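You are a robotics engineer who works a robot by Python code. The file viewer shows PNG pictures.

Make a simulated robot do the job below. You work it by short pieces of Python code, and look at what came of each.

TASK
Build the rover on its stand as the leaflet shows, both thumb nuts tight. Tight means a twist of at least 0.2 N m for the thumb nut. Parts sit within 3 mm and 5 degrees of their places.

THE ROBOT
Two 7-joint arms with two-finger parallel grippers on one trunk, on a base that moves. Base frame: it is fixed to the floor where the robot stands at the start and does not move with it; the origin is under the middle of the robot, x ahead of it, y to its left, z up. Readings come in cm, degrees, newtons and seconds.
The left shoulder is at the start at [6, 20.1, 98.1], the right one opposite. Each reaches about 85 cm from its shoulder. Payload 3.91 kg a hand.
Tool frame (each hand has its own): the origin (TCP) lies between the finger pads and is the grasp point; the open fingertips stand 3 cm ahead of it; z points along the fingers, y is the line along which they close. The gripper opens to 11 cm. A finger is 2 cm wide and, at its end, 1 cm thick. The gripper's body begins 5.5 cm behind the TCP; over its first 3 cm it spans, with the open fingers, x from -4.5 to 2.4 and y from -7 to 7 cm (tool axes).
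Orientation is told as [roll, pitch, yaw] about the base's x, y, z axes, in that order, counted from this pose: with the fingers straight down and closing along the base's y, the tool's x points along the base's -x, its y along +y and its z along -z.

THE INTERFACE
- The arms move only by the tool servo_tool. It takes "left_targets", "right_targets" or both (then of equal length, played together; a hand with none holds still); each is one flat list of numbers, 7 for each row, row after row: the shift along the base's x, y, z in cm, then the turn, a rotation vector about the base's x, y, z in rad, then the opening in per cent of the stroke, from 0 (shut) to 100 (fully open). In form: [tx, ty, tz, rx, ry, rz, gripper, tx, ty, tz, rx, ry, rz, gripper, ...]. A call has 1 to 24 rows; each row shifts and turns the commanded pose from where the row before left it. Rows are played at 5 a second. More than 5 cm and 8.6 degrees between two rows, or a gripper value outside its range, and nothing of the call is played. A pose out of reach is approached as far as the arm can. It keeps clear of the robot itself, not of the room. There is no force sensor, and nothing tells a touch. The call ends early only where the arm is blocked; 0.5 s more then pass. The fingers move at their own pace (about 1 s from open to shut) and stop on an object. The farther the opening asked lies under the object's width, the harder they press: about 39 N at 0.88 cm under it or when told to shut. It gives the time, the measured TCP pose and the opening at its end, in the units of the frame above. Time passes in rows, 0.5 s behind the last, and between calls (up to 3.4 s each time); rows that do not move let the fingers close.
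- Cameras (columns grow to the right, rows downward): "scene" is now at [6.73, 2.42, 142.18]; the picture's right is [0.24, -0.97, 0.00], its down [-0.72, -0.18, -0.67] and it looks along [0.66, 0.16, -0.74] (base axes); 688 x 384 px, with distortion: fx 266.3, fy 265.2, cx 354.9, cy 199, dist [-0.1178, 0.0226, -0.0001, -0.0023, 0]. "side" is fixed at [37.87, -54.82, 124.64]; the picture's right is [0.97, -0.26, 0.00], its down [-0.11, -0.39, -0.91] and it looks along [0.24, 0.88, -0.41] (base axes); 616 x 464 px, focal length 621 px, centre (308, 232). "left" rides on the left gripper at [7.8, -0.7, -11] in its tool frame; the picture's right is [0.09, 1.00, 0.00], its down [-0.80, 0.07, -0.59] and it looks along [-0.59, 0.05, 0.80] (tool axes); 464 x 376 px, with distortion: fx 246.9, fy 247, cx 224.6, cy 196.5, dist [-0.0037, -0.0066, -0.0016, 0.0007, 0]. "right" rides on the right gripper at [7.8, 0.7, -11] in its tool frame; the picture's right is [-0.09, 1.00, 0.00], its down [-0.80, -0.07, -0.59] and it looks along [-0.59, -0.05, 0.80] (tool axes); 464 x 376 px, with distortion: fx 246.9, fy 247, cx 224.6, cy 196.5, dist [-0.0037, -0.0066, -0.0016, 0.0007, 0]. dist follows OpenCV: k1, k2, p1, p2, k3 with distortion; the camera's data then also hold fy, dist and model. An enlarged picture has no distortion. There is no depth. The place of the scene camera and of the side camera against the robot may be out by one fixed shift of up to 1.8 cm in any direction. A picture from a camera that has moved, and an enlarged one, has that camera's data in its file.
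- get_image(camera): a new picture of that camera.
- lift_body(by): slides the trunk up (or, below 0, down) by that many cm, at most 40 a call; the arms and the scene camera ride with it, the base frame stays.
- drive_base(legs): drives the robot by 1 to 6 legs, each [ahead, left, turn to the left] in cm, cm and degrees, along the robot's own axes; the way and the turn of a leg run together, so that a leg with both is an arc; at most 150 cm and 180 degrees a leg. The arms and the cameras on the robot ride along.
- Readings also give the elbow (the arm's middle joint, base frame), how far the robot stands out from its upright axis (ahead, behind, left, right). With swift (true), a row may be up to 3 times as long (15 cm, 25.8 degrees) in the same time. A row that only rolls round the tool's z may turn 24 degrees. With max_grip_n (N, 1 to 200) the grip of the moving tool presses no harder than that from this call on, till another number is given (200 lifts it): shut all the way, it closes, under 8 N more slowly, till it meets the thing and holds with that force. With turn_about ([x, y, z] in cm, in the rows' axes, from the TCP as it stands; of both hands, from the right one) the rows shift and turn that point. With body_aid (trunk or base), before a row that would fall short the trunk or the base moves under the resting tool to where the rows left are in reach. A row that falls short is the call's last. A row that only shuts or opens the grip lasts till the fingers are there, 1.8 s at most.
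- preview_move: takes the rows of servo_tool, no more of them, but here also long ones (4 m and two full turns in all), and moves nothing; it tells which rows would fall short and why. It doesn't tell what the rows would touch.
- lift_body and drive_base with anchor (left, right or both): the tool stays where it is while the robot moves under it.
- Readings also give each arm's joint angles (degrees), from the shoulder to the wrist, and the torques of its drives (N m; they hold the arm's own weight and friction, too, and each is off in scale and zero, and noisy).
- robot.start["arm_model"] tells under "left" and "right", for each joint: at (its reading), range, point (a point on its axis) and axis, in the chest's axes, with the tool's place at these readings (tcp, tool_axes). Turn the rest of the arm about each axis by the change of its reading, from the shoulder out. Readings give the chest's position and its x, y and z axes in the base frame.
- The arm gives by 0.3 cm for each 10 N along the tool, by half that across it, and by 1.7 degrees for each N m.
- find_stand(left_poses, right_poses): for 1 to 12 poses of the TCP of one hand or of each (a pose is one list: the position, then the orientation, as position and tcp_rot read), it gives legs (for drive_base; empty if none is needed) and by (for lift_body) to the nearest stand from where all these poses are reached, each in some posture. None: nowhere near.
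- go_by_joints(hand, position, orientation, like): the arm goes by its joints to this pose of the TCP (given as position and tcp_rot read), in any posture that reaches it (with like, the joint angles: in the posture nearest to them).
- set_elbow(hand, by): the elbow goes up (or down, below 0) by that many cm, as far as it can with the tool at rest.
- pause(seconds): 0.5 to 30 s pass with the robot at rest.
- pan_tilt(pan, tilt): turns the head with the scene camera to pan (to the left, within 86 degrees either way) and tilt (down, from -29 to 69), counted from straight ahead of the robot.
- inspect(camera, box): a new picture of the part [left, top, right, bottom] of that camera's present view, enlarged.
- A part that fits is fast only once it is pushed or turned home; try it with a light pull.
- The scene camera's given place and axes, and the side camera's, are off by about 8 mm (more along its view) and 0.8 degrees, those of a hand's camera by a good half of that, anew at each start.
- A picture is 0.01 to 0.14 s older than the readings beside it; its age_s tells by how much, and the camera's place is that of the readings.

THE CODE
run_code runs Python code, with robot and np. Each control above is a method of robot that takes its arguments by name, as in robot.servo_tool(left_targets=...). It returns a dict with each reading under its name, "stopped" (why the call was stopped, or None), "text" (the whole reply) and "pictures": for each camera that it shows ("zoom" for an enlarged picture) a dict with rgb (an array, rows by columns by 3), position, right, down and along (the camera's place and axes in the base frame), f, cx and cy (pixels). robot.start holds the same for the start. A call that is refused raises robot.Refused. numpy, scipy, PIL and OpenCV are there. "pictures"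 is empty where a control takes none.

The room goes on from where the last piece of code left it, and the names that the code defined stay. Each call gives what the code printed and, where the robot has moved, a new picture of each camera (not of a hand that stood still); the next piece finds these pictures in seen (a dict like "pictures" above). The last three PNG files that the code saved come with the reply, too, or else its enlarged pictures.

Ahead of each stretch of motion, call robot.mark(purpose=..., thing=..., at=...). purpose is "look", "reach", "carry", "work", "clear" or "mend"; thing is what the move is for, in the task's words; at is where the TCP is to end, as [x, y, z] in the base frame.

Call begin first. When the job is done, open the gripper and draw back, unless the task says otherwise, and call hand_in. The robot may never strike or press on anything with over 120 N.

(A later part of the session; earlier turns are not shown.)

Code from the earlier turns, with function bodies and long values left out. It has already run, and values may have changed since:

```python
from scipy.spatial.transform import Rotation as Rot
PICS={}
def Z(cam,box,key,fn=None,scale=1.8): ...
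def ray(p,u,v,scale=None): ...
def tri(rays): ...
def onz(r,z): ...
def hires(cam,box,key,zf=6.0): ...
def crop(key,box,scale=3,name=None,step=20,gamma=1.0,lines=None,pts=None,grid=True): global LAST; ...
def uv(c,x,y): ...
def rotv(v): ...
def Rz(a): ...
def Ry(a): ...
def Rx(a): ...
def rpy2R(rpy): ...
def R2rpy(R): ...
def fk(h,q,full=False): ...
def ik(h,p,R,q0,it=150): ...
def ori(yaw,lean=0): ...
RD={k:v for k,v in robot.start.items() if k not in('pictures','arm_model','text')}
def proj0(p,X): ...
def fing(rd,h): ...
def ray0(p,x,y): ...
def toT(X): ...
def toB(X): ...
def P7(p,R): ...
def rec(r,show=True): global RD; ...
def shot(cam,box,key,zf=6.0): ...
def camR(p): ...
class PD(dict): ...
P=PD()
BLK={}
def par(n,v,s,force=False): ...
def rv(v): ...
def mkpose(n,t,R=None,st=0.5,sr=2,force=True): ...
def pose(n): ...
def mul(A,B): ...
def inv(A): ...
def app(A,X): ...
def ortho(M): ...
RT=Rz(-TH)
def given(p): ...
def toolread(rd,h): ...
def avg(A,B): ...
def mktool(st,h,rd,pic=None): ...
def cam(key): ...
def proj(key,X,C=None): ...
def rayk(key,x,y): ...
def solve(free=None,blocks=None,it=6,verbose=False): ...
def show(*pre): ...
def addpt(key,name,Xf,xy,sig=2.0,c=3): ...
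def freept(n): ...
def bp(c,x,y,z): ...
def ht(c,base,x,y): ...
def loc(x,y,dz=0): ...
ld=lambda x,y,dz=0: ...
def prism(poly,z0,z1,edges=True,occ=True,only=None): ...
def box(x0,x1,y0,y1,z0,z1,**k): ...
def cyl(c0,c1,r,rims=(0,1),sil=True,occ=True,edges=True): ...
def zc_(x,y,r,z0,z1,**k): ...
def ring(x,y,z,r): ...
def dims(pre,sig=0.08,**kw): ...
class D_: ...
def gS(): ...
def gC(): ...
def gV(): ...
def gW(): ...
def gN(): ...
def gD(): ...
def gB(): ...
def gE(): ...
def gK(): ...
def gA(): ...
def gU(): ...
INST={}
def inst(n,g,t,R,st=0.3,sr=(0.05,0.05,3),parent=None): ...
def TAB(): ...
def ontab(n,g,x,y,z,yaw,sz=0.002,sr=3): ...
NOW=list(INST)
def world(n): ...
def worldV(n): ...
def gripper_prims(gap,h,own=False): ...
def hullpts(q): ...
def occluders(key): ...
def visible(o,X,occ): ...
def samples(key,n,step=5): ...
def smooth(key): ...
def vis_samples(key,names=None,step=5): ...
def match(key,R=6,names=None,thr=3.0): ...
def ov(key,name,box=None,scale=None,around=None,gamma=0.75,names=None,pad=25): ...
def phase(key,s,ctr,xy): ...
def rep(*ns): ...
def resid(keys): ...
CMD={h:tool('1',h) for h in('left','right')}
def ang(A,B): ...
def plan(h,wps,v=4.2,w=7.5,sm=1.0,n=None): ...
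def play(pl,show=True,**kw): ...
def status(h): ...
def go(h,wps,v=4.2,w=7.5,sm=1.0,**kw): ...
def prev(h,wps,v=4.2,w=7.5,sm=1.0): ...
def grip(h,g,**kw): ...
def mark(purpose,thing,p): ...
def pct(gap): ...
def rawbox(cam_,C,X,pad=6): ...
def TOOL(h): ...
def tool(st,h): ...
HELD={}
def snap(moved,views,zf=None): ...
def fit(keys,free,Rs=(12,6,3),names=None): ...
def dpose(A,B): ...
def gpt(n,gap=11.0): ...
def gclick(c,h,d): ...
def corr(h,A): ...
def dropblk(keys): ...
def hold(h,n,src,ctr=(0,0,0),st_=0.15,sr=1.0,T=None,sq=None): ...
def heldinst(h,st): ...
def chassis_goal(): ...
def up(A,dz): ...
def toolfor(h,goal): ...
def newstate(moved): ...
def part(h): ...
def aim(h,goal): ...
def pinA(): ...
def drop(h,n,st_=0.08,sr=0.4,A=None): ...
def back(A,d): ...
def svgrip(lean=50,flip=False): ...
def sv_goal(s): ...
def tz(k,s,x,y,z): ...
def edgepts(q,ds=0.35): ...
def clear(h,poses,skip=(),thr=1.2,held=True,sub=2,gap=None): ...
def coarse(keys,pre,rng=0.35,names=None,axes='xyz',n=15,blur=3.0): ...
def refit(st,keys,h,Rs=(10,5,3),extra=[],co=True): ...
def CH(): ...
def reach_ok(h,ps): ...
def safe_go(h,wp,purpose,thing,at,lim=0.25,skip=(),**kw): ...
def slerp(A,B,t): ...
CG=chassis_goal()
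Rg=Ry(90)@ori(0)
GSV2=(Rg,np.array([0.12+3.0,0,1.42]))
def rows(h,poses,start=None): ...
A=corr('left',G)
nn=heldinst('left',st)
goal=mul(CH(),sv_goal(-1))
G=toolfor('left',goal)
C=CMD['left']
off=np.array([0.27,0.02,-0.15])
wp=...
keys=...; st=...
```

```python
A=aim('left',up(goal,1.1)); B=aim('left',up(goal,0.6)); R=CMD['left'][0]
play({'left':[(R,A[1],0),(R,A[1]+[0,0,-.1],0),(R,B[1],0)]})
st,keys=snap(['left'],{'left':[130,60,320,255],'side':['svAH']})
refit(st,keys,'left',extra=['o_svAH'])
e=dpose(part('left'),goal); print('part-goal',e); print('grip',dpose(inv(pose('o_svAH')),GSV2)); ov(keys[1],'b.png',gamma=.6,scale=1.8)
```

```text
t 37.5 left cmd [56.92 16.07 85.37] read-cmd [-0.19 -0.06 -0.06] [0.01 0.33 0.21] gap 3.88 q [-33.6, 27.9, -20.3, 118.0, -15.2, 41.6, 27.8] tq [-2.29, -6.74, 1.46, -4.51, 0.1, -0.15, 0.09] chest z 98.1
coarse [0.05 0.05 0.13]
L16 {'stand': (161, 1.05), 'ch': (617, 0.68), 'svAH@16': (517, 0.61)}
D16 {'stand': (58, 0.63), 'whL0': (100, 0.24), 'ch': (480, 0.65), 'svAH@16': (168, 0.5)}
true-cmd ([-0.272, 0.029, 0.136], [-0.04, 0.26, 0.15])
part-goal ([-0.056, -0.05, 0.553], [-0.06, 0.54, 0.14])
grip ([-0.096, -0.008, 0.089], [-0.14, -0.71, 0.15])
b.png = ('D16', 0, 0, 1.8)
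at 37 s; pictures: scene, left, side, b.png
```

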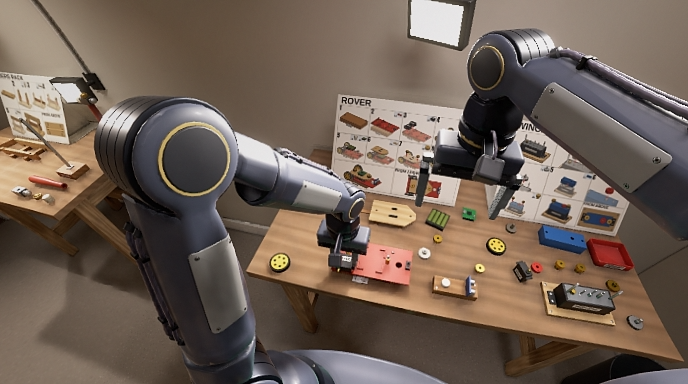

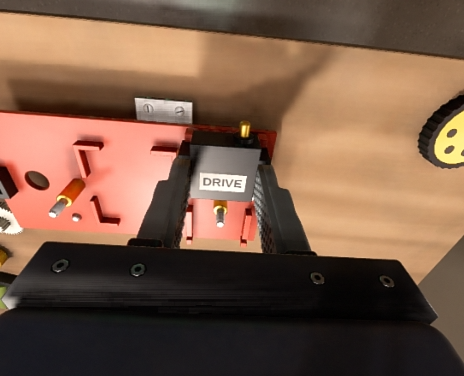

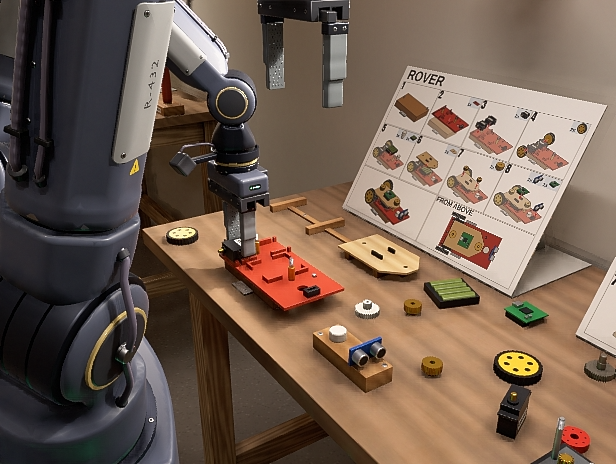

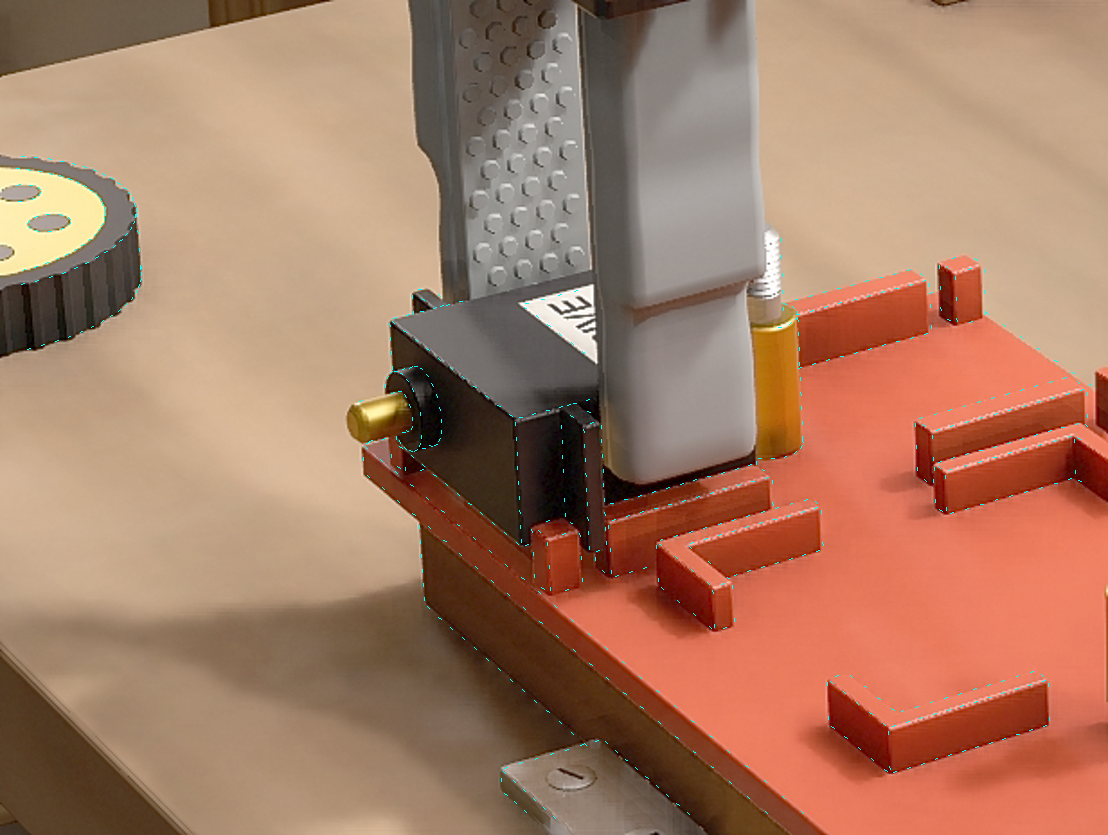

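```python
C=CMD['left']; mark('work','servo',C[1]+[0,0,-1.0])
go('left',[(C[0],C[1]+[0.02,0.02,-1.05])],v=0.4,sm=0.5)
st,keys=snap(['left'],{'left':[130,60,320,255],'side':['svAH']})
refit(st,keys,'left',extra=['o_svAH','o_ch.'])
goal=mul(CH(),sv_goal(-1)); print('chassis-goal',dpose(CH(),CG)); print('part-goal',dpose(part('left'),goal)); print('grip',dpose(inv(pose('o_svAH')),GSV2)); ov(keys[1],'b.png',gamma=.6,scale=1.8)
```

```text
t 38.5 left cmd [56.94 16.09 84.32] read-cmd [-0.21 -0.16  0.41] [0.01 0.33 0.21] gap 3.88 q [-33.1, 29.0, -20.2, 117.9, -15.1, 40.6, 27.6] tq [-1.65, -3.52, 1.91, -3.61, 0.25, -1.06, 0.08] chest z 98.18
coarse [0.05 0.1  0.12]
L17 {'stand': (196, 0.62), 'ch': (633, 0.51), 'svAH@17': (508, 0.63)}
D17 {'stand': (74, 0.59), 'whL0': (95, 0.25), 'ch': (439, 0.39), 'svAH@17': (169, 0.46)}
true-cmd ([-0.199, -0.02, 0.601], [0.05, 0.19, 0.24])
chassis-goal ([0.021, -0.059, 0.047], [0.02, 0.1, 0.34])
part-goal ([0.057, -0.049, 0.009], [-0.12, 0.12, -0.08])
grip ([-0.121, -0.013, 0.072], [-0.08, -0.42, 0.03])
b.png = ('D17', 0, 0, 1.8)
at 39 s; pictures: scene, left, side, b.png
```

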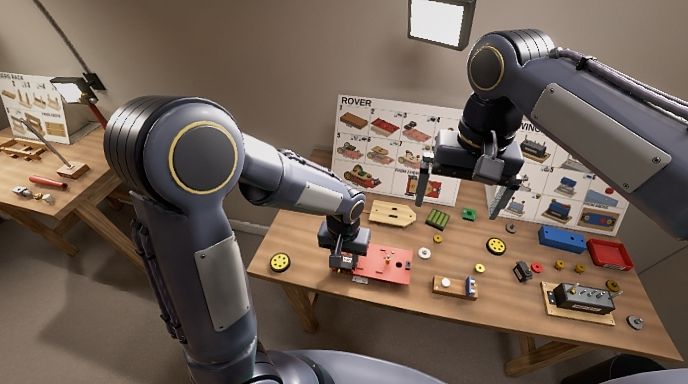

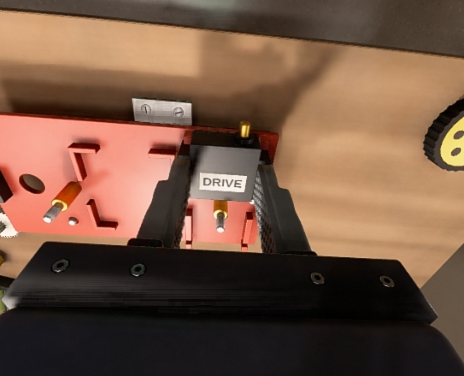

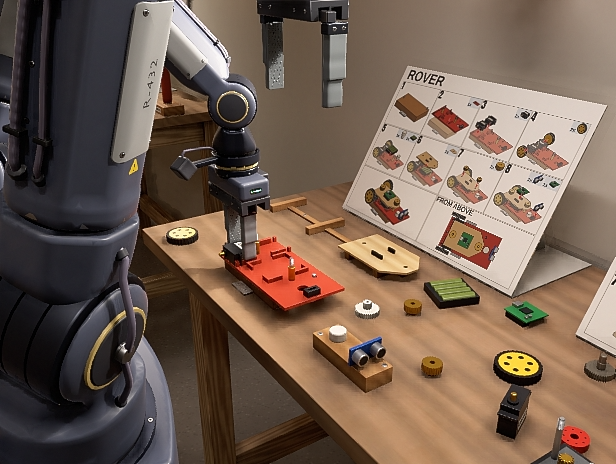

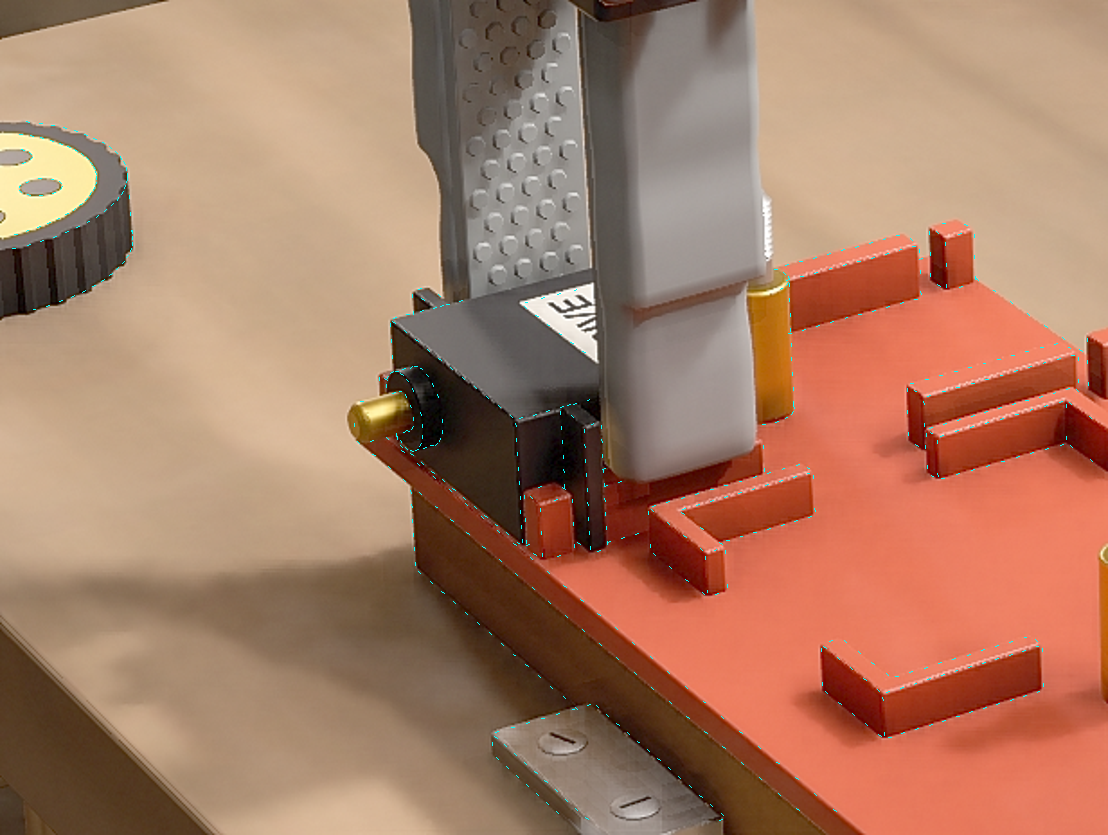

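```python
CHEST=lambda:(RT@ortho(np.array(RD['chest axes']).T if RD['chest axes'][0][1]*1>0 else np.array(RD['chest axes']).T),toT(RD['chest position']))
print(CHEST())
def track(h,poses,q0=None):
    q=np.array(RD[h+'_joint angles']) if q0 is None else q0; Ci=inv(CHEST()); out=[]
    for A in poses:
        B=mul(Ci,A[:2]); q,ep,er,m=ik(h,B[1],B[0],q,32); out.append((q.round(),round(ep,1),round(er,1),round(m)))
    return out
def seq(A,B,n=10): return [(slerp(A[0],B[0],t),A[1]*(1-t)+B[1]*t) for t in np.linspace(0,1,n+1)[1:]]
GRV=(ori(-90),np.array([0,0,4.9]))       # right hand on the standing servo, from above
GLV=(Ry(-90)@ori(0),np.array([-(0.08+3.0),0,1.42]))  # left hand on the body's ends, from the -x side
SR=INST['svR0']['pose'](); GR0=mul(SR,GRV); print(R2rpy(GR0[0]),GR0[1])
far=mul(CH(),sv_goal(1)); print(R2rpy(mul(far,GLV)[0]))
for az,tilt,p in[(0,0,(68,3,92)),(-20,0,(66,2,92)),(-20,30,(62,2,90)),(-40,40,(62,0,90)),(-30,45,(60,2,90))]:
    Hs=(Rz(az)@Ry(tilt),np.array(p,float)); r_=mul(Hs,GRV); l_=mul(Hs,GLV)
    a=track('right',seq(CMD['right'],GR0,5)+seq(GR0,r_)); b=track('left',seq(CMD['left'],back(l_,6))+[l_]+seq(l_,mul(far,GLV)))
    print(az,tilt,'R',a[4],a[-1],'L',b[9],b[10],b[-1])
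```

```text
(array([[ 1.  , -0.01,  0.  ],
       [ 0.01,  1.  ,  0.  ],
       [-0.  , -0.  ,  1.  ]]), array([18.8 ,  3.12, 98.18]))
[ 0.03 -0.06 24.2 ] [ 65.43 -30.19  82.94]
[0.07 0.05 1.29]
0 0 R (array([  8.,  31.,  -9.,  97., -20.,  48., -27.]), np.float64(0.0), np.float64(0.0), 55) (array([-50.,  46., -35.,  76.,   6.,  73., 111.]), np.float64(0.0), np.float64(0.0), 42) L (array([-114.,   97.,  -63.,  135.,   50.,  -29.,   42.]), np.float64(0.0), np.float64(0.0), 15) (array([-96.,  87., -60., 128.,  48., -42.,  31.]), np.float64(0.0), np.float64(0.0), 24) (array([-51.,  45., -51., 107.,  18.,  46.,  -3.]), np.float64(0.0), np.float64(0.0), 45)
-20 0 R (array([  8.,  31.,  -9.,  97., -20.,  48., -27.]), np.float64(0.0), np.float64(0.0), 55) (array([-58.,  46., -46.,  82.,  13.,  71., 125.]), np.float64(0.0), np.float64(0.0), 44) L (array([-85.,  74., -50., 148.,  25., -82.,  37.]), np.float64(0.0), np.float64(0.0), 4) (array([-78.,  72., -52., 137.,  19., -76.,  32.]), np.float64(0.0), np.float64(0.0), 15) (array([-37.,  37., -30., 107.,  -3.,  44.,  15.]), np.float64(0.0), np.float64(0.0), 45)
-20 30 R (array([  8.,  31.,  -9.,  97., -20.,  48., -27.]), np.float64(0.0), np.float64(0.0), 55) (array([-38.,  52., -32.,  71.,  22.,  94., 121.]), np.float64(0.0), np.float64(0.0), 21) L (array([-111.,   55.,  -82.,  143.,  -32.,  -27.,   64.]), np.float64(0.0), np.float64(0.0), 9) (array([-97.,  61., -72., 136., -25., -33.,  60.]), np.float64(0.0), np.float64(0.0), 16) (array([-22.,  34., -10., 107., -19.,  46.,  28.]), np.float64(0.0), np.float64(0.0), 45)
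-40 40 R (array([  8.,  31.,  -9.,  97., -20.,  48., -27.]), np.float64(0.0), np.float64(0.0), 55) (array([-29.,  48., -31.,  76.,  30.,  93., 130.]), np.float64(0.0), np.float64(0.0), 22) L (array([-71.,  14., -43., 134., -49.,  -5.,  35.]), np.float64(0.0), np.float64(0.0), 18) (array([-66.,  30., -41., 128., -45., -16.,  36.]), np.float64(0.0), np.float64(0.0), 24) (array([-15.,  33.,  -1., 107., -26.,  48.,  33.]), np.float64(0.0), np.float64(0.0), 45)
-30 45 R (array([  8.,  31.,  -9.,  97., -20.,  48., -27.]), np.float64(0.0), np.float64(0.0), 55) (array([-28.,  52., -25.,  72.,  28.,  99., 127.]), np.float64(0.0), np.float64(0.0), 16) L (array([-67.,   9., -28., 134., -72.,  15.,  70.]), np.float64(0.0), np.float64(0.0), 18) (array([ -50.,   21.,  -16.,  130., -115.,   13.,  112.]), np.float64(0.0), np.float64(0.0), 22) (array([-16.,  33.,  -2., 107., -25.,  48.,  33.]), np.float64(0.0), np.float64(0.0), 45)
at 39 s; pictures: none, as the robot has not moved
```

```python
for az,tilt,p in[(-120,45,(62,0,89)),(-110,45,(62,2,89)),(-100,45,(62,2,89)),(-110,55,(63,2,89)),(-60,45,(60,2,89)),(-55,35,(60,2,89))]:
    Hs=(Rz(az)@Ry(tilt),np.array(p,float)); r_=mul(Hs,GRV); l_=mul(Hs,GLV)
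    mid=(Rz(((az+360 if az<-80 else az)+114)/2)@Ry(tilt/2),(SR[1]+Hs[1])/2+[0,0,3]); m_=mul(mid,GRV)
    a=track('right',seq(CMD['right'],GR0,5)+seq(GR0,m_,6)+seq(m_,r_,6)); b=track('left',seq(CMD['left'],back(l_,6))+[l_]+seq(l_,mul(far,GLV)))
    f=lambda x:(x[0].tolist(),float(x[1]),x[3])
    print(az,tilt,'R',f(a[-1]),'L',f(b[9]),f(b[10]))
```

```text
-120 45 R ([41.0, 27.0, 59.0, 126.0, -31.0, 15.0, -116.0], 0.0, 26) L ([10.0, 45.0, 36.0, 81.0, 1.0, 74.0, -96.0], 0.0, 41) ([8.0, 49.0, 37.0, 87.0, -1.0, 64.0, -95.0], 0.0, 51)
-110 45 R ([42.0, 37.0, 65.0, 121.0, -35.0, 25.0, -121.0], 0.0, 31) L ([14.0, 38.0, 34.0, 90.0, 6.0, 66.0, -95.0], 0.0, 49) ([12.0, 43.0, 35.0, 95.0, 4.0, 56.0, -93.0], 0.0, 57)
-100 45 R ([45.0, 47.0, 72.0, 115.0, -39.0, 38.0, -128.0], 0.0, 37) L ([15.0, 32.0, 33.0, 98.0, 10.0, 57.0, -91.0], 0.0, 54) ([12.0, 38.0, 33.0, 101.0, 8.0, 47.0, -89.0], 0.0, 51)
-110 55 R ([53.0, 51.0, 74.0, 122.0, -52.0, 23.0, -114.0], 0.0, 30) L ([4.0, 36.0, 28.0, 87.0, 1.0, 67.0, -88.0], 0.0, 48) ([2.0, 40.0, 28.0, 92.0, -1.0, 57.0, -87.0], 0.0, 58)
-60 45 R ([-34.0, 43.0, -39.0, 92.0, 45.0, 82.0, 134.0], 0.0, 33) L ([7.0, 10.0, 28.0, 128.0, 23.0, 18.0, -66.0], 0.0, 24) ([0.0, 23.0, 24.0, 125.0, 17.0, 7.0, -61.0], 0.0, 27)
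-55 35 R ([-43.0, 44.0, -46.0, 91.0, 41.0, 81.0, 135.0], 0.0, 34) L ([48.0, 20.0, 68.0, 137.0, 1.0, -1.0, -48.0], 0.0, 15) ([19.0, 29.0, 42.0, 133.0, 2.0, -10.0, -50.0], 0.0, 19)
at 39 s; pictures: none, as the robot has not moved
```

```python
def plan2(wl,wr,**kw):
    n=max(len(plan('left',wl,**kw)),len(plan('right',wr,**kw))); return {'left':plan('left',wl,n=n,**kw),'right':plan('right',wr,n=n,**kw)}
def reach2(pl):
    n=len(pl['left']); ix=np.linspace(0,n-1,min(n,24)).round().astype(int)
    t=robot.preview_move(**{h+'_targets':rows(h,[ps[i] for i in ix]) for h,ps in pl.items()})['text']
    if 'every row is in reach' not in t: print(t); return False
    return True
def onch(n,g,A,st_=0.06,sr=0.6):
    B=mul(inv(CH()),A); inst(n,g,B[1],B[0],st_,sr,CH); NOW.append(n)
A=part('left'); del HELD['left']; onch('svA','servo',A)
C=CMD['left']; mark('clear','servo',C[1]+[0,0,6])
play({'left':[(C[0],C[1]+[0,0,0.4],pct(5.0)),(C[0],C[1]+[0,0,0.4],pct(5.0))]})
HS=(Rz(-100)@Ry(45),np.array([62,2,89.])); HL=mul(HS,GLV); HR=mul(HS,GRV); C=CMD['left']; W=back(HL,6)
wl=[(C[0],C[1]+[0,0,5],pct(5.2),2.5),(W[0],W[1],pct(5.4))]
wr=[(GR0[0],GR0[1]+[0,0,10],pct(4)),(GR0[0],GR0[1]+[0,0,4.0],pct(3.6),2)]
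pl=plan2(wl,wr); clear('left',pl['left'],skip=('other hand',)); clear('right',pl['right'])
if reach2(pl):
    mark('reach','second servo',GR0[1]); play(pl)
    st,keys=snap(['left','right'],{'right':[40,20,420,250],'side':['svA','ch']})
    refit(st,keys,'right',extra=['o_ch.','o_svA.']); print('tool-grasp',dpose(TOOL('right'),GR0)); print('svA',dpose(pose('o_svA'),sv_goal(-1)),'ch',dpose(CH(),CG)); ov(keys[0],'a.png',scale=.5)
```

```text
t 39.6 left cmd [56.94 16.09 84.72] read-cmd [-0.2  -0.2   0.02] [0.11 0.33 0.21] gap 4.98 q [-33.4, 29.0, -20.1, 117.9, -15.1, 40.7, 27.9] tq [-2.27, -7.04, 1.12, -3.49, 0.03, 0.07, 0.12] chest z 98.1
19 rows; clearance {('ch', 'tip'): (0.19, 0.5), ('svA', 'tip'): (0.46, 0.5), ('svA', 'finger'): (0.8, 0.5), ('stand', 'tip'): (1.11, 1.0)}
19 rows; clearance {}
t 44.7 left cmd [62.94  7.33 96.42] read-cmd [-0.15  0.03  0.08] [0.21 0.04 0.03] gap 5.37 q [5.4, 28.9, 19.3, 98.4, 18.9, 58.0, -97.8] tq [-2.93, -9.63, 3.55, -5.01, 0.56, 0.08, 0.12] chest z 98.11
t 44.7 right cmd [ 65.43 -30.19  86.94] read-cmd [-0.05 -0.14 -0.09] [0.17 0.04 0.1 ] gap 3.62 q [7.1, 26.7, -8.5, 96.0, -19.1, 53.9, -27.6] tq [-4.62, -14.14, 1.44, -3.94, -0.08, -0.09, 0.03] chest z 98.11
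coarse [-0.03  0.17  0.06]
R18 {'svR0': (654, 0.38), 'whR0': (111, 0.27), 'n20': (135, 0.86), 'block': (66, 0.32)}
D18 {'stand': (142, 0.46), 'deck0': (36, 0.19), 'ch': (964, 0.38), 'svA': (250, 0.48)}
true-cmd ([-0.013, 0.0, -0.022], [0.18, 0.07, 0.11])
tool-grasp ([-0.013, 0.0, 3.978], [0.18, 0.07, 0.11])
svA ([0.05, -0.022, 0.02], [-0.08, 0.03, 0.03]) ch ([0.028, 0.012, 0.039], [0.01, 0.02, 0.24])
a.png = ('R18', 0, 0, 0.5)
at 45 s; pictures: scene, right, left, side, a.png
```

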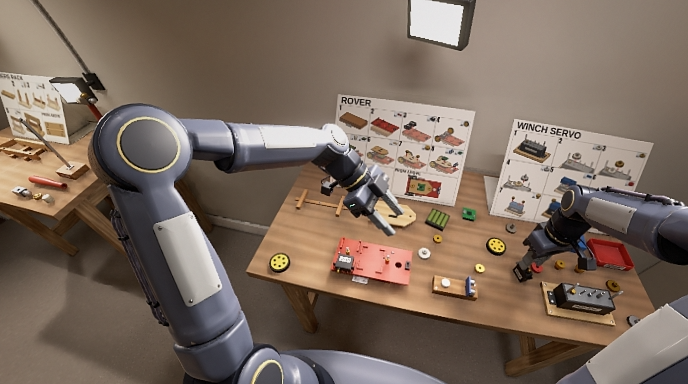

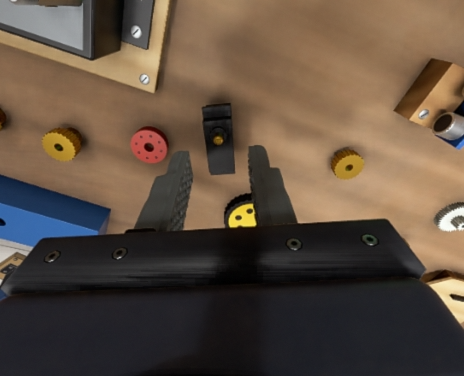

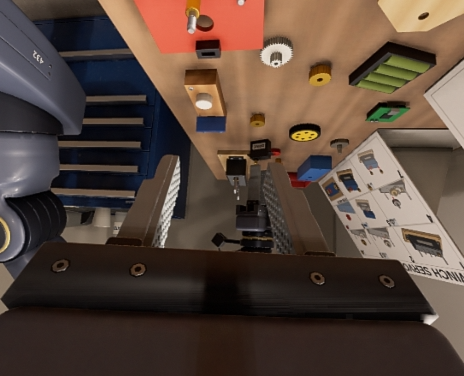

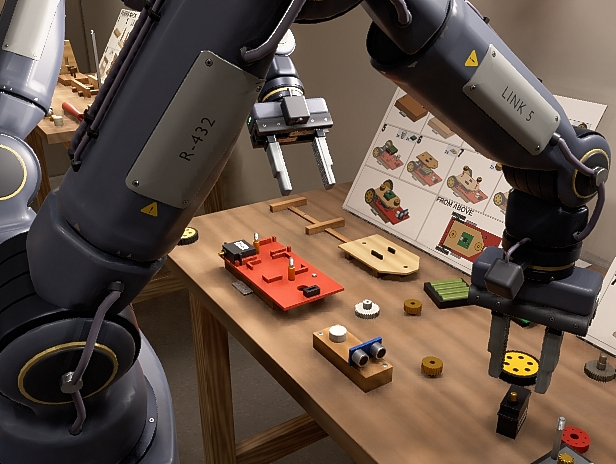

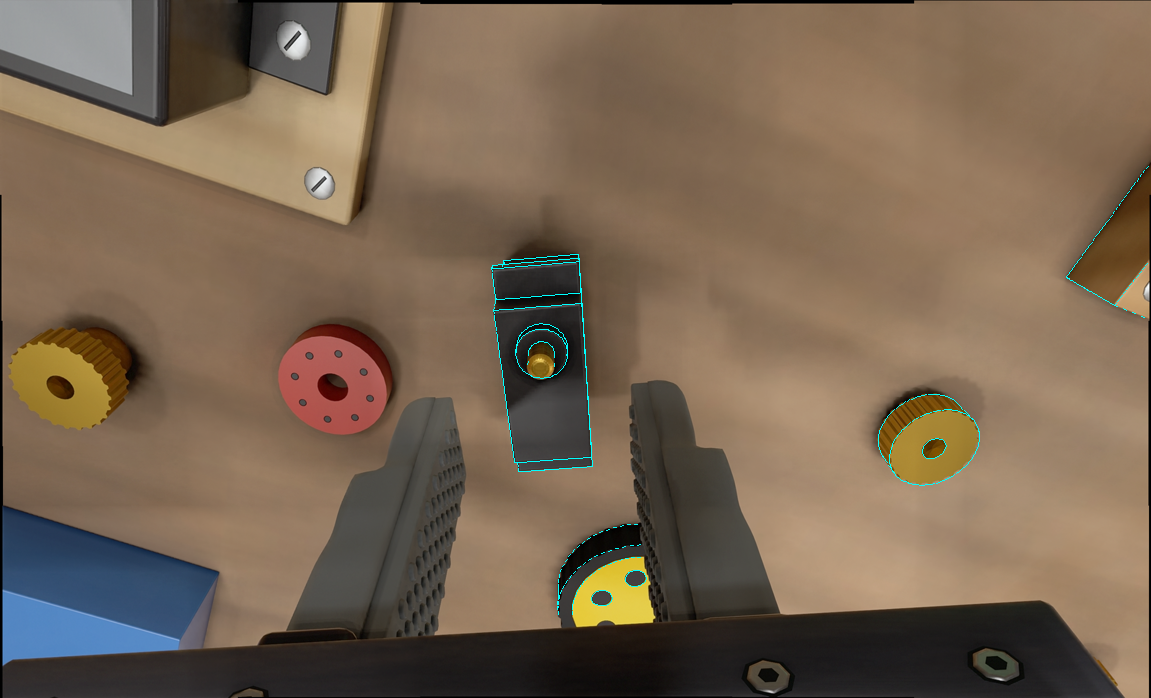

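```python
A=corr('right',GR0); go('right',[(A[0],A[1]+[0,0,-0.05])],v=1.8,sm=0.7)
grip('right',0)
st,keys=snap(['right'],{'right':[120,20,400,250]})
print(coarse(keys,'Tr_'+st,names=['n20','whR0','block'])); fit(keys,['Tr_'+st+'.'],Rs=(10,5,3),names=['n20','whR0','block'])
hold('right','svRH','svR0',ctr=(0,0,2.8),sq=(1,0,0)); nn=heldinst('right',st)
for k in keys: PICS[k]['inst']=NOW+[nn]
fit(keys,['o_svRH'],Rs=(12,6,3)); print('grip',dpose(inv(pose('o_svRH')),GRV))
C=CMD['right']; mid=mul((Rz((260+114)/2)@Ry(22),np.array([64,-15,88.5])),GRV)
wp=[(C[0],C[1]+[0,0,6],None,2.5),(mid[0],mid[1]),(HR[0],HR[1])]
if RD['right_finger_gap']>1.7 and safe_go('right',wp,'carry','second servo',HR[1]):
    st,keys=snap(['left','right'],{'right':[150,60,320,250],'left':[130,20,320,250],'side':['svRH']})
    ov(keys[0],'a.png',scale=.6,gamma=.6); ov(keys[1],'b.png',scale=.6,gamma=.6)
```

```text
t 46.0 right cmd [ 65.44 -30.19  82.91] read-cmd [ 0.01 -0.24  0.13] [0.35 0.11 0.22] gap 3.62 q [8.7, 30.8, -9.0, 97.5, -19.6, 47.9, -27.5] tq [-4.63, -14.14, 1.11, -3.56, -0.11, -0.11, 0.03] chest z 98.11
t 46.7 right cmd [ 65.44 -30.19  82.91] read-cmd [-0.01 -0.26  0.13] [-0.05  0.04  0.12] gap 1.91 q [8.3, 30.8, -9.3, 97.7, -20.1, 47.7, -26.9] tq [-4.34, -14.37, 1.3, -3.82, -0.05, -0.06, -0.05] chest z 98.11
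[-0.05  0.22 -0.02]
R19 {'n20': (132, 0.76)}
R19 {'n20': (132, 0.77), 'svRH@19': (535, 0.41)}
grip ([0.005, 0.096, 0.135], [0.03, 0.1, 0.21])
25 rows; clearance {('table', 'held'): (0.1, 0.5)}
t 52.6 right cmd [61.4  -1.41 92.46] read-cmd [-0.02 -0.05 -0.09] [-0.08  0.12  0.1 ] gap 1.91 q [33.7, 32.3, 51.4, 115.0, -4.3, 31.2, -157.3] tq [-4.33, -12.66, 4.89, -3.44, 0.33, -0.26, 0.04] chest z 98.07
a.png = ('R20', 0, 0, 0.6)
b.png = ('L20', 0, 0, 0.6)
at 53 s; pictures: scene, right, side, a.png, b.png
```

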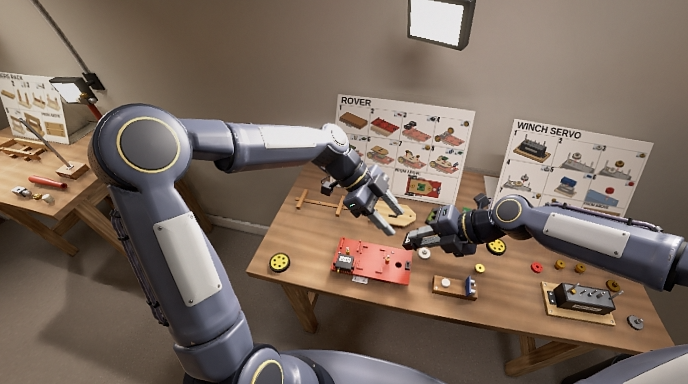

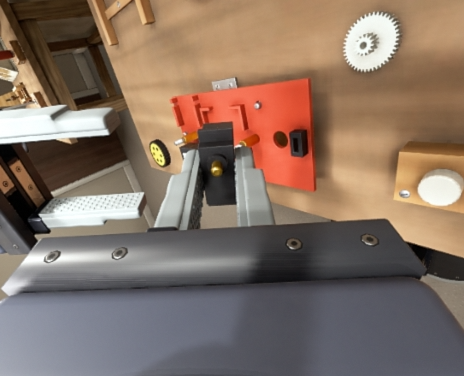

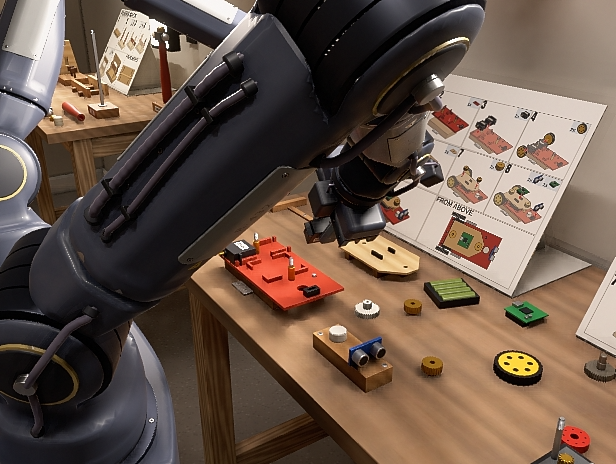

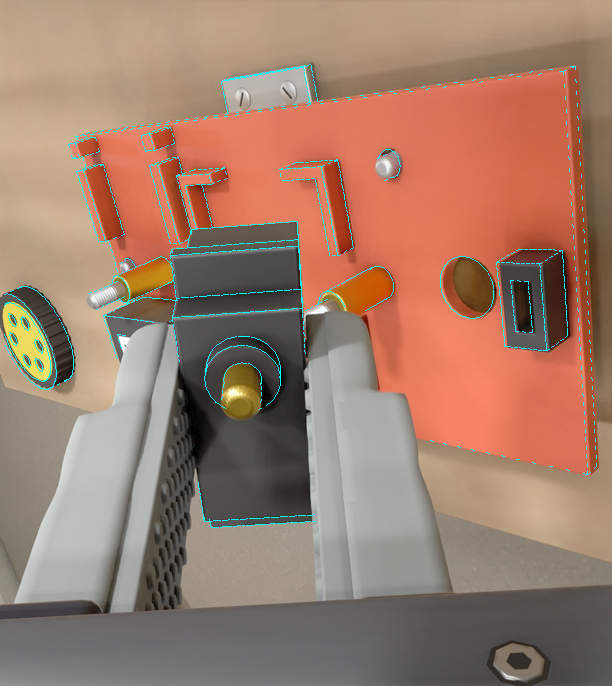

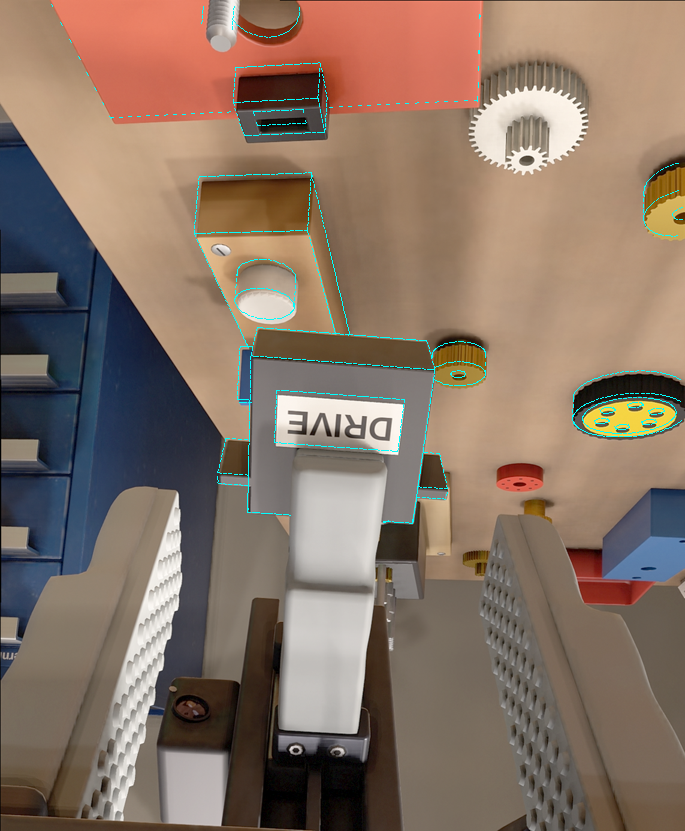

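```python
dropblk(keys); keys=keys[:2]
print(coarse(keys[:1],'Tr_'+st,names=['ch','stand','whL0','svA']),coarse(keys[1:],'Tl_'+st,names=['ch','block','cas0','n10','n20','whR0']))
fit(keys,['Tl_'+st+'.','Tr_'+st+'.','o_svRH'],Rs=(10,5,3))
print('L',dpose(TOOL('left'),CMD['left']),'R',dpose(TOOL('right'),CMD['right']),'grip',dpose(inv(pose('o_svRH')),GRV))
G=mul(part('right'),GLV); print('tool-pre',dpose(TOOL('left'),back(G,6)))
A=corr('left',G); mark('reach','second servo',G[1])
ps=plan('left',[back(A,2.5),(A[0],A[1],None,1.3)],v=2.0,sm=.7)
if reach_ok('left',ps):
    play({'left':ps})
    st,keys=snap(['left'],{'right':[100,60,340,250],'left':[110,10,340,250]})
    print(coarse(keys[1:],'Tl_'+st)); fit(keys,['Tl_'+st+'.','Tr_'+st+'.'],Rs=(10,5,3))
    G=mul(part('right'),GLV); print('tool-grasp',dpose(mul(inv(part('right')),TOOL('left')),GLV))
    ov(keys[0],'a.png',scale=.6,gamma=.6); ov(keys[1],'b.png',scale=.6,gamma=.6)
```

```text
[-0.    0.07  0.03] [-0.08  0.08 -0.15]
R20 {'stand': (94, 0.81), 'whL0': (237, 0.33), 'ch': (1046, 0.36), 'svA': (59, 0.55), 'svRH@20': (544, 0.51)}
L20 {'whR0': (243, 0.35), 'n10': (52, 1.06), 'n20': (94, 0.39), 'block': (204, 0.39), 'cas0': (103, 0.65), 'sen0': (27, 0.08), 'ch': (280, 0.52), 'svRH@20': (377, 0.7)}
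L ([-0.183, 0.102, -0.032], [0.16, 0.2, 0.0]) R ([-0.019, -0.013, -0.093], [0.11, 0.18, 0.12]) grip ([0.004, 0.094, 0.126], [0.13, 0.23, 0.24])
tool-pre ([-0.114, 0.003, 0.171], [0.23, -0.27, -0.04])
t 54.1 left cmd [62.29  3.15 92.02] read-cmd [-0.2  -0.14  0.07] [-0.08  0.29 -0.13] gap 5.37 q [2.7, 35.3, 20.1, 101.4, 19.5, 48.2, -98.1] tq [-3.58, -9.56, 3.75, -4.04, 0.5, -0.01, 0.16] chest z 98.07
[-0.05  0.18  0.03]
R21 {'stand': (94, 0.89), 'whL0': (263, 0.33), 'ch': (741, 0.41), 'svA': (56, 0.51), 'svRH@21': (529, 0.49)}
L21 {'whR0': (271, 0.36), 'n10': (58, 1.16), 'n20': (117, 0.46), 'block': (241, 0.41), 'cas0': (121, 0.82), 'sen0': (82, 0.57), 'ch': (387, 0.89), 'svRH@21': (376, 0.54)}
tool-grasp ([-0.069, -0.053, 0.113], [-0.08, -0.38, 0.06])
a.png = ('R21', 0, 0, 0.6)
b.png = ('L21', 0, 0, 0.6)
at 54 s; pictures: scene, left, side, a.png, b.png
```

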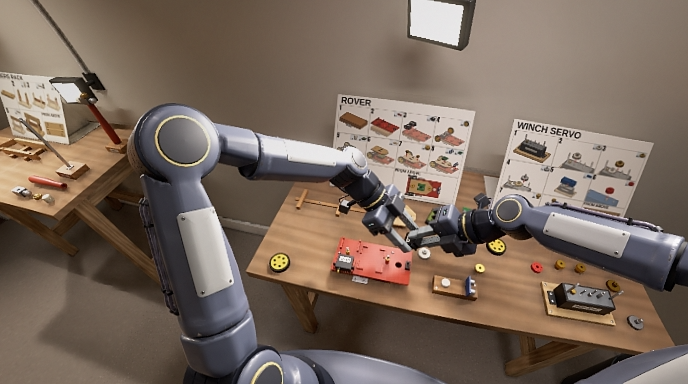

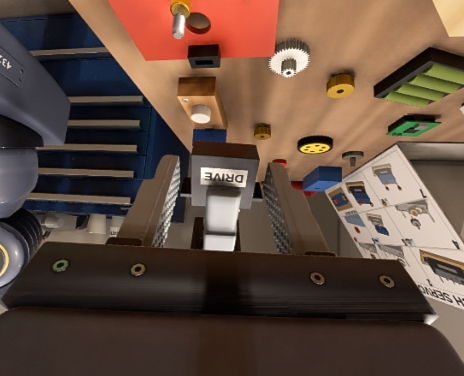

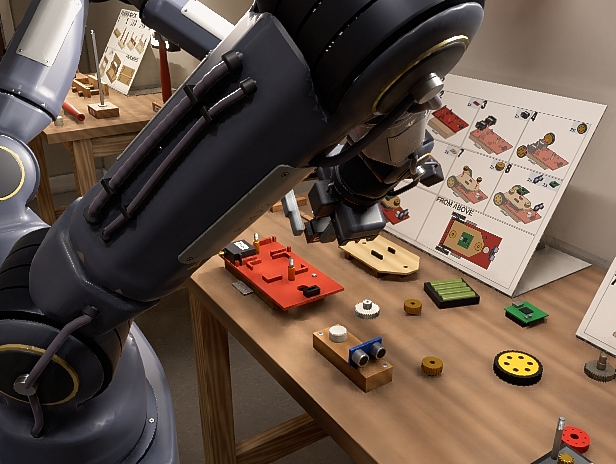

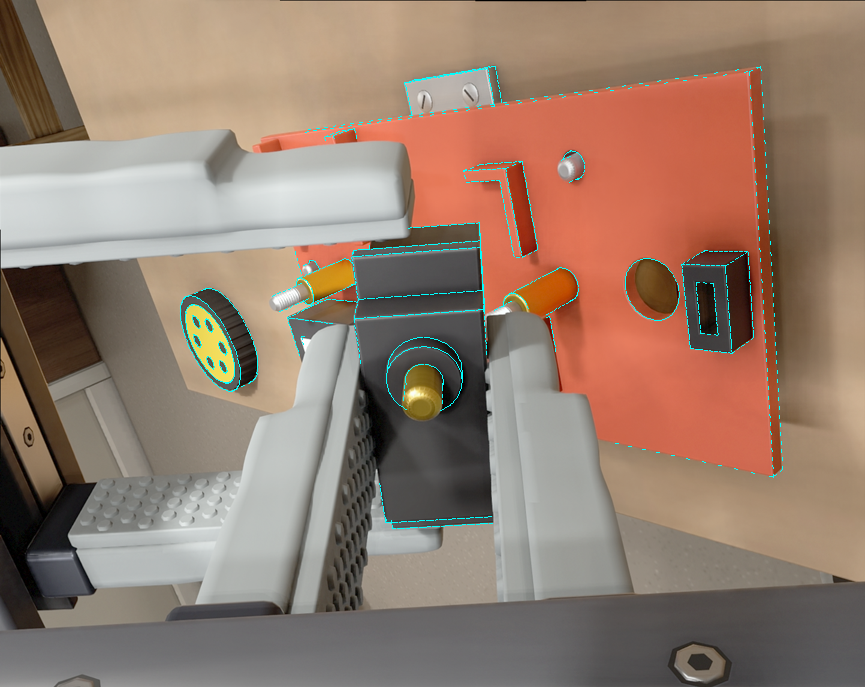

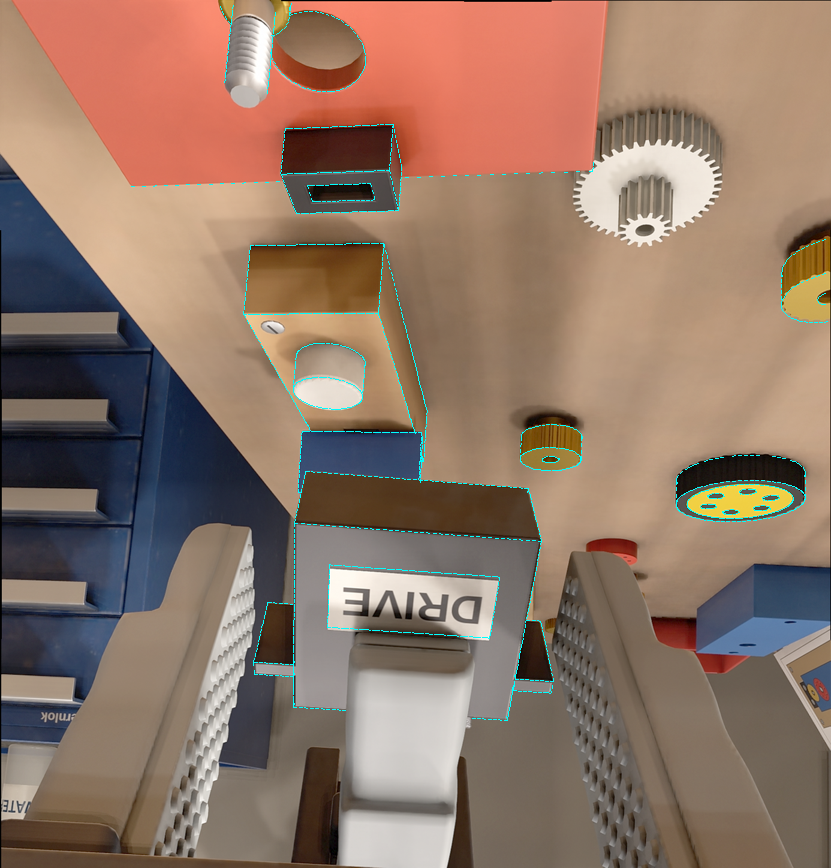

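```python
def whgrip(lean,low=0.12):
    """tool in the frame of a wheel lying flat (origin on its outer face); lean>0: camera beneath"""
    R=ori(0,lean); x=R[:,0] if R[2,0]<0 else -R[:,0]
    corner=np.array([0,0,-P['dW.t']+low]); tip=corner-x*1.0
    return (R,tip-3*R[:,2])
def wh_goal(s,lean,out=0.0):
    # wheel frame: z outward; the side from which the hand came (-x for lean>0) goes up
    sv=sv_goal(s); c=app(sv,[0,P['dV.sy'],P['dV.h']+P['dV.bh']+P['dW.t']+out]); z=np.array([s,0,0.]); x=np.array([0,0,-1. if lean>0 else 1.])
    return (np.array([x,np.cross(z,x),z]).T,c)
WR=INST['whR0']['pose']()[1]; WL=INST['whL0']['pose']()[1]
for lean,yaw in[(48,75),(48,0),(-50,180),(-50,130),(-50,90)]:
    g=whgrip(lean); pk=mul((Rz(yaw),WR),g); pl_=mul(mul(CH(),wh_goal(-1,lean)),g)
    a=track('right',seq(CMD['right'],up(pk,5),10)+[pk]+seq(up(pk,8),back(pl_,4),14)+[pl_])
    print(lean,yaw,R2rpy(pl_[0]).round(),pl_[1],'pick',a[10][0].tolist(),a[10][1:],'place',a[-1][0].tolist(),a[-1][1:])
    sv=CMD['right']; CMD['right']=up(pk,1); clear('right',[(pk[0],pk[1],pct(7))],held=False,gap=7,thr=2,skip=('whR0',)); CMD['right']=sv
    park=(ori(0),np.array([60,36,92.]))
    L=[(*A,40) for A in seq(CMD['left'],park,4)]+[(*park,40)]*12
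    Rr=[(*A,0) for A in seq(CMD['right'],up(pk,5),6)+[pk]+seq(up(pk,8),back(pl_,4),8)+[pl_]]
    print(robot.preview_move(left_targets=rows('left',L),right_targets=rows('right',Rr))['text'])
```

```text
48 75 [  -0.   42. -179.] [51.24 17.08 83.46] pick [59.0, 61.0, 58.0, 80.0, -22.0, 57.0, -87.0] (np.float64(0.0), np.float64(0.0), 57) place [-52.0, 57.0, 19.0, 113.0, -89.0, 61.0, -44.0] (np.float64(0.0), np.float64(0.0), 39)
1 rows; clearance {('table', 'tip'): (0.07, 1.0), ('gear2', 'finger'): (1.89, 0.5), ('table', 'finger'): (1.17, 1.0), ('reddisc', 'camera'): (1.62, 1.0), ('table', 'camera'): (0.96, 1.0), ('winch', 'camera'): (-0.56, 1.0), ('winch', 'arm'): (1.28, 1.0)}
every row is in reach
48 0 [  -0.   42. -179.] [51.24 17.08 83.46] pick [37.0, 39.0, 28.0, 120.0, 26.0, -31.0, -60.0] (np.float64(0.0), np.float64(0.0), 32) place [-46.0, 60.0, 27.0, 113.0, 87.0, -68.0, 136.0] (np.float64(0.0), np.float64(0.0), 36)
1 rows; clearance {('table', 'tip'): (0.07, 1.0), ('table', 'finger'): (1.17, 1.0), ('table', 'camera'): (0.96, 1.0)}
every row is in reach
-50 180 [  0. -40.   1.] [51.29 17.08 83.56] pick [60.0, 55.0, 58.0, 121.0, -144.0, 45.0, -90.0] (np.float64(0.0), np.float64(0.0), 20) place [-51.0, 57.0, 20.0, 112.0, -88.0, 60.0, 133.0] (np.float64(0.0), np.float64(0.0), 39)
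1 rows; clearance {('n20', 'body'): (1.13, 1.0), ('table', 'tip'): (0.07, 1.0), ('table', 'finger'): (1.13, 1.0)}
every row is in reach
-50 130 [  0. -40.   1.] [51.29 17.08 83.56] pick [-6.0, 48.0, 0.0, 109.0, -104.0, 58.0, -39.0] (np.float64(0.0), np.float64(0.0), 43) place [-74.0, 55.0, -8.0, 112.0, -72.0, 39.0, 128.0] (np.float64(0.0), np.float64(0.0), 40)
1 rows; clearance {('n20', 'body'): (1.03, 1.0), ('table', 'tip'): (0.07, 1.0), ('table', 'finger'): (1.13, 1.0)}
every row is in reach
-50 90 [  0. -40.   1.] [51.29 17.08 83.56] pick [-19.0, 61.0, -15.0, 81.0, -59.0, 73.0, -43.0] (np.float64(0.0), np.float64(0.0), 42) place [-94.0, 61.0, -33.0, 112.0, -43.0, 23.0, 108.0] (np.float64(0.0), np.float64(0.0), 35)
1 rows; clearance {('table', 'tip'): (0.07, 1.0), ('table', 'finger'): (1.13, 1.0)}
every row is in reach
at 54 s; pictures: scene, side
```

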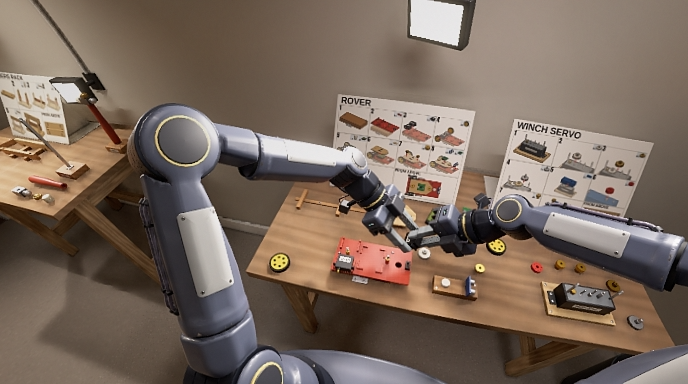

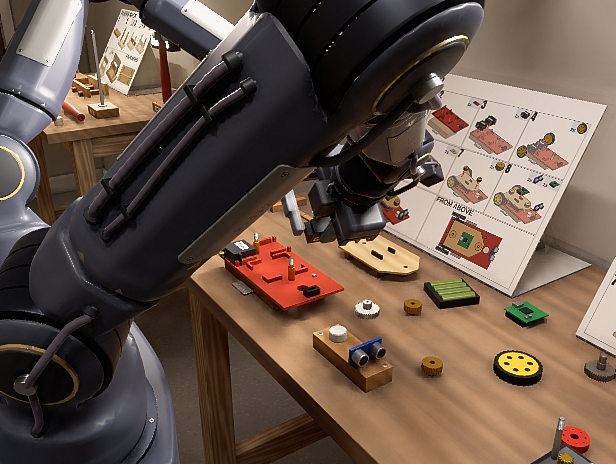

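```python
G=mul(part('right'),GLV); A=corr('left',G); C=CMD['left']
play({'left':[(C[0],A[1],pct(4.6))]},show=False)
grip('left',0)
if RD['left_finger_gap']>3.7:
    Sv=part('right'); mark('clear','second servo',back(CMD['right'],5)[1]); grip('right',pct(3.6))
    del HELD['right']; INST['tmp']=dict(g='servo',pose=lambda:Sv)
    hold('left','svBH','tmp',ctr=(0,0,1.4),sq=(0,1,0),T=G)
    st,keys=snap(['left','right'],{'left':[150,100,300,250]})
    fit(keys,['o_svBH'],Rs=(16,10,5,3),names=['svBH']); print('grip',dpose(inv(pose('o_svBH')),GLV)); ov(keys[0],'a.png',scale=.8,gamma=.6,names=['svBH@'+st])
```

```text
t 56.0 left cmd [62.34  3.17 91.89] read-cmd [-0.26 -0.04  0.11] [-0.06  0.42 -0.17] gap 3.86 q [2.8, 35.5, 20.1, 101.4, 19.4, 48.2, -98.2] tq [-3.15, -10.77, 3.36, -4.6, 0.4, 0.11, 0.12] chest z 98.07
t 56.9 right cmd [61.4  -1.41 92.46] read-cmd [-0.   -0.08 -0.05] [ 0.03  0.2  -0.1 ] gap 3.63 q [33.7, 32.2, 51.5, 115.0, -4.2, 31.3, -157.2] tq [-3.99, -12.09, 4.66, -3.18, 0.26, -0.27, -0.03] chest z 98.07
L22 {'svBH@22': (256, 0.58)}
grip ([0.035, -0.004, -0.203], [0.31, -2.75, -0.26])
a.png = ('L22', 0, 0, 0.8)
at 57 s; pictures: scene, right, left, side, a.png
```

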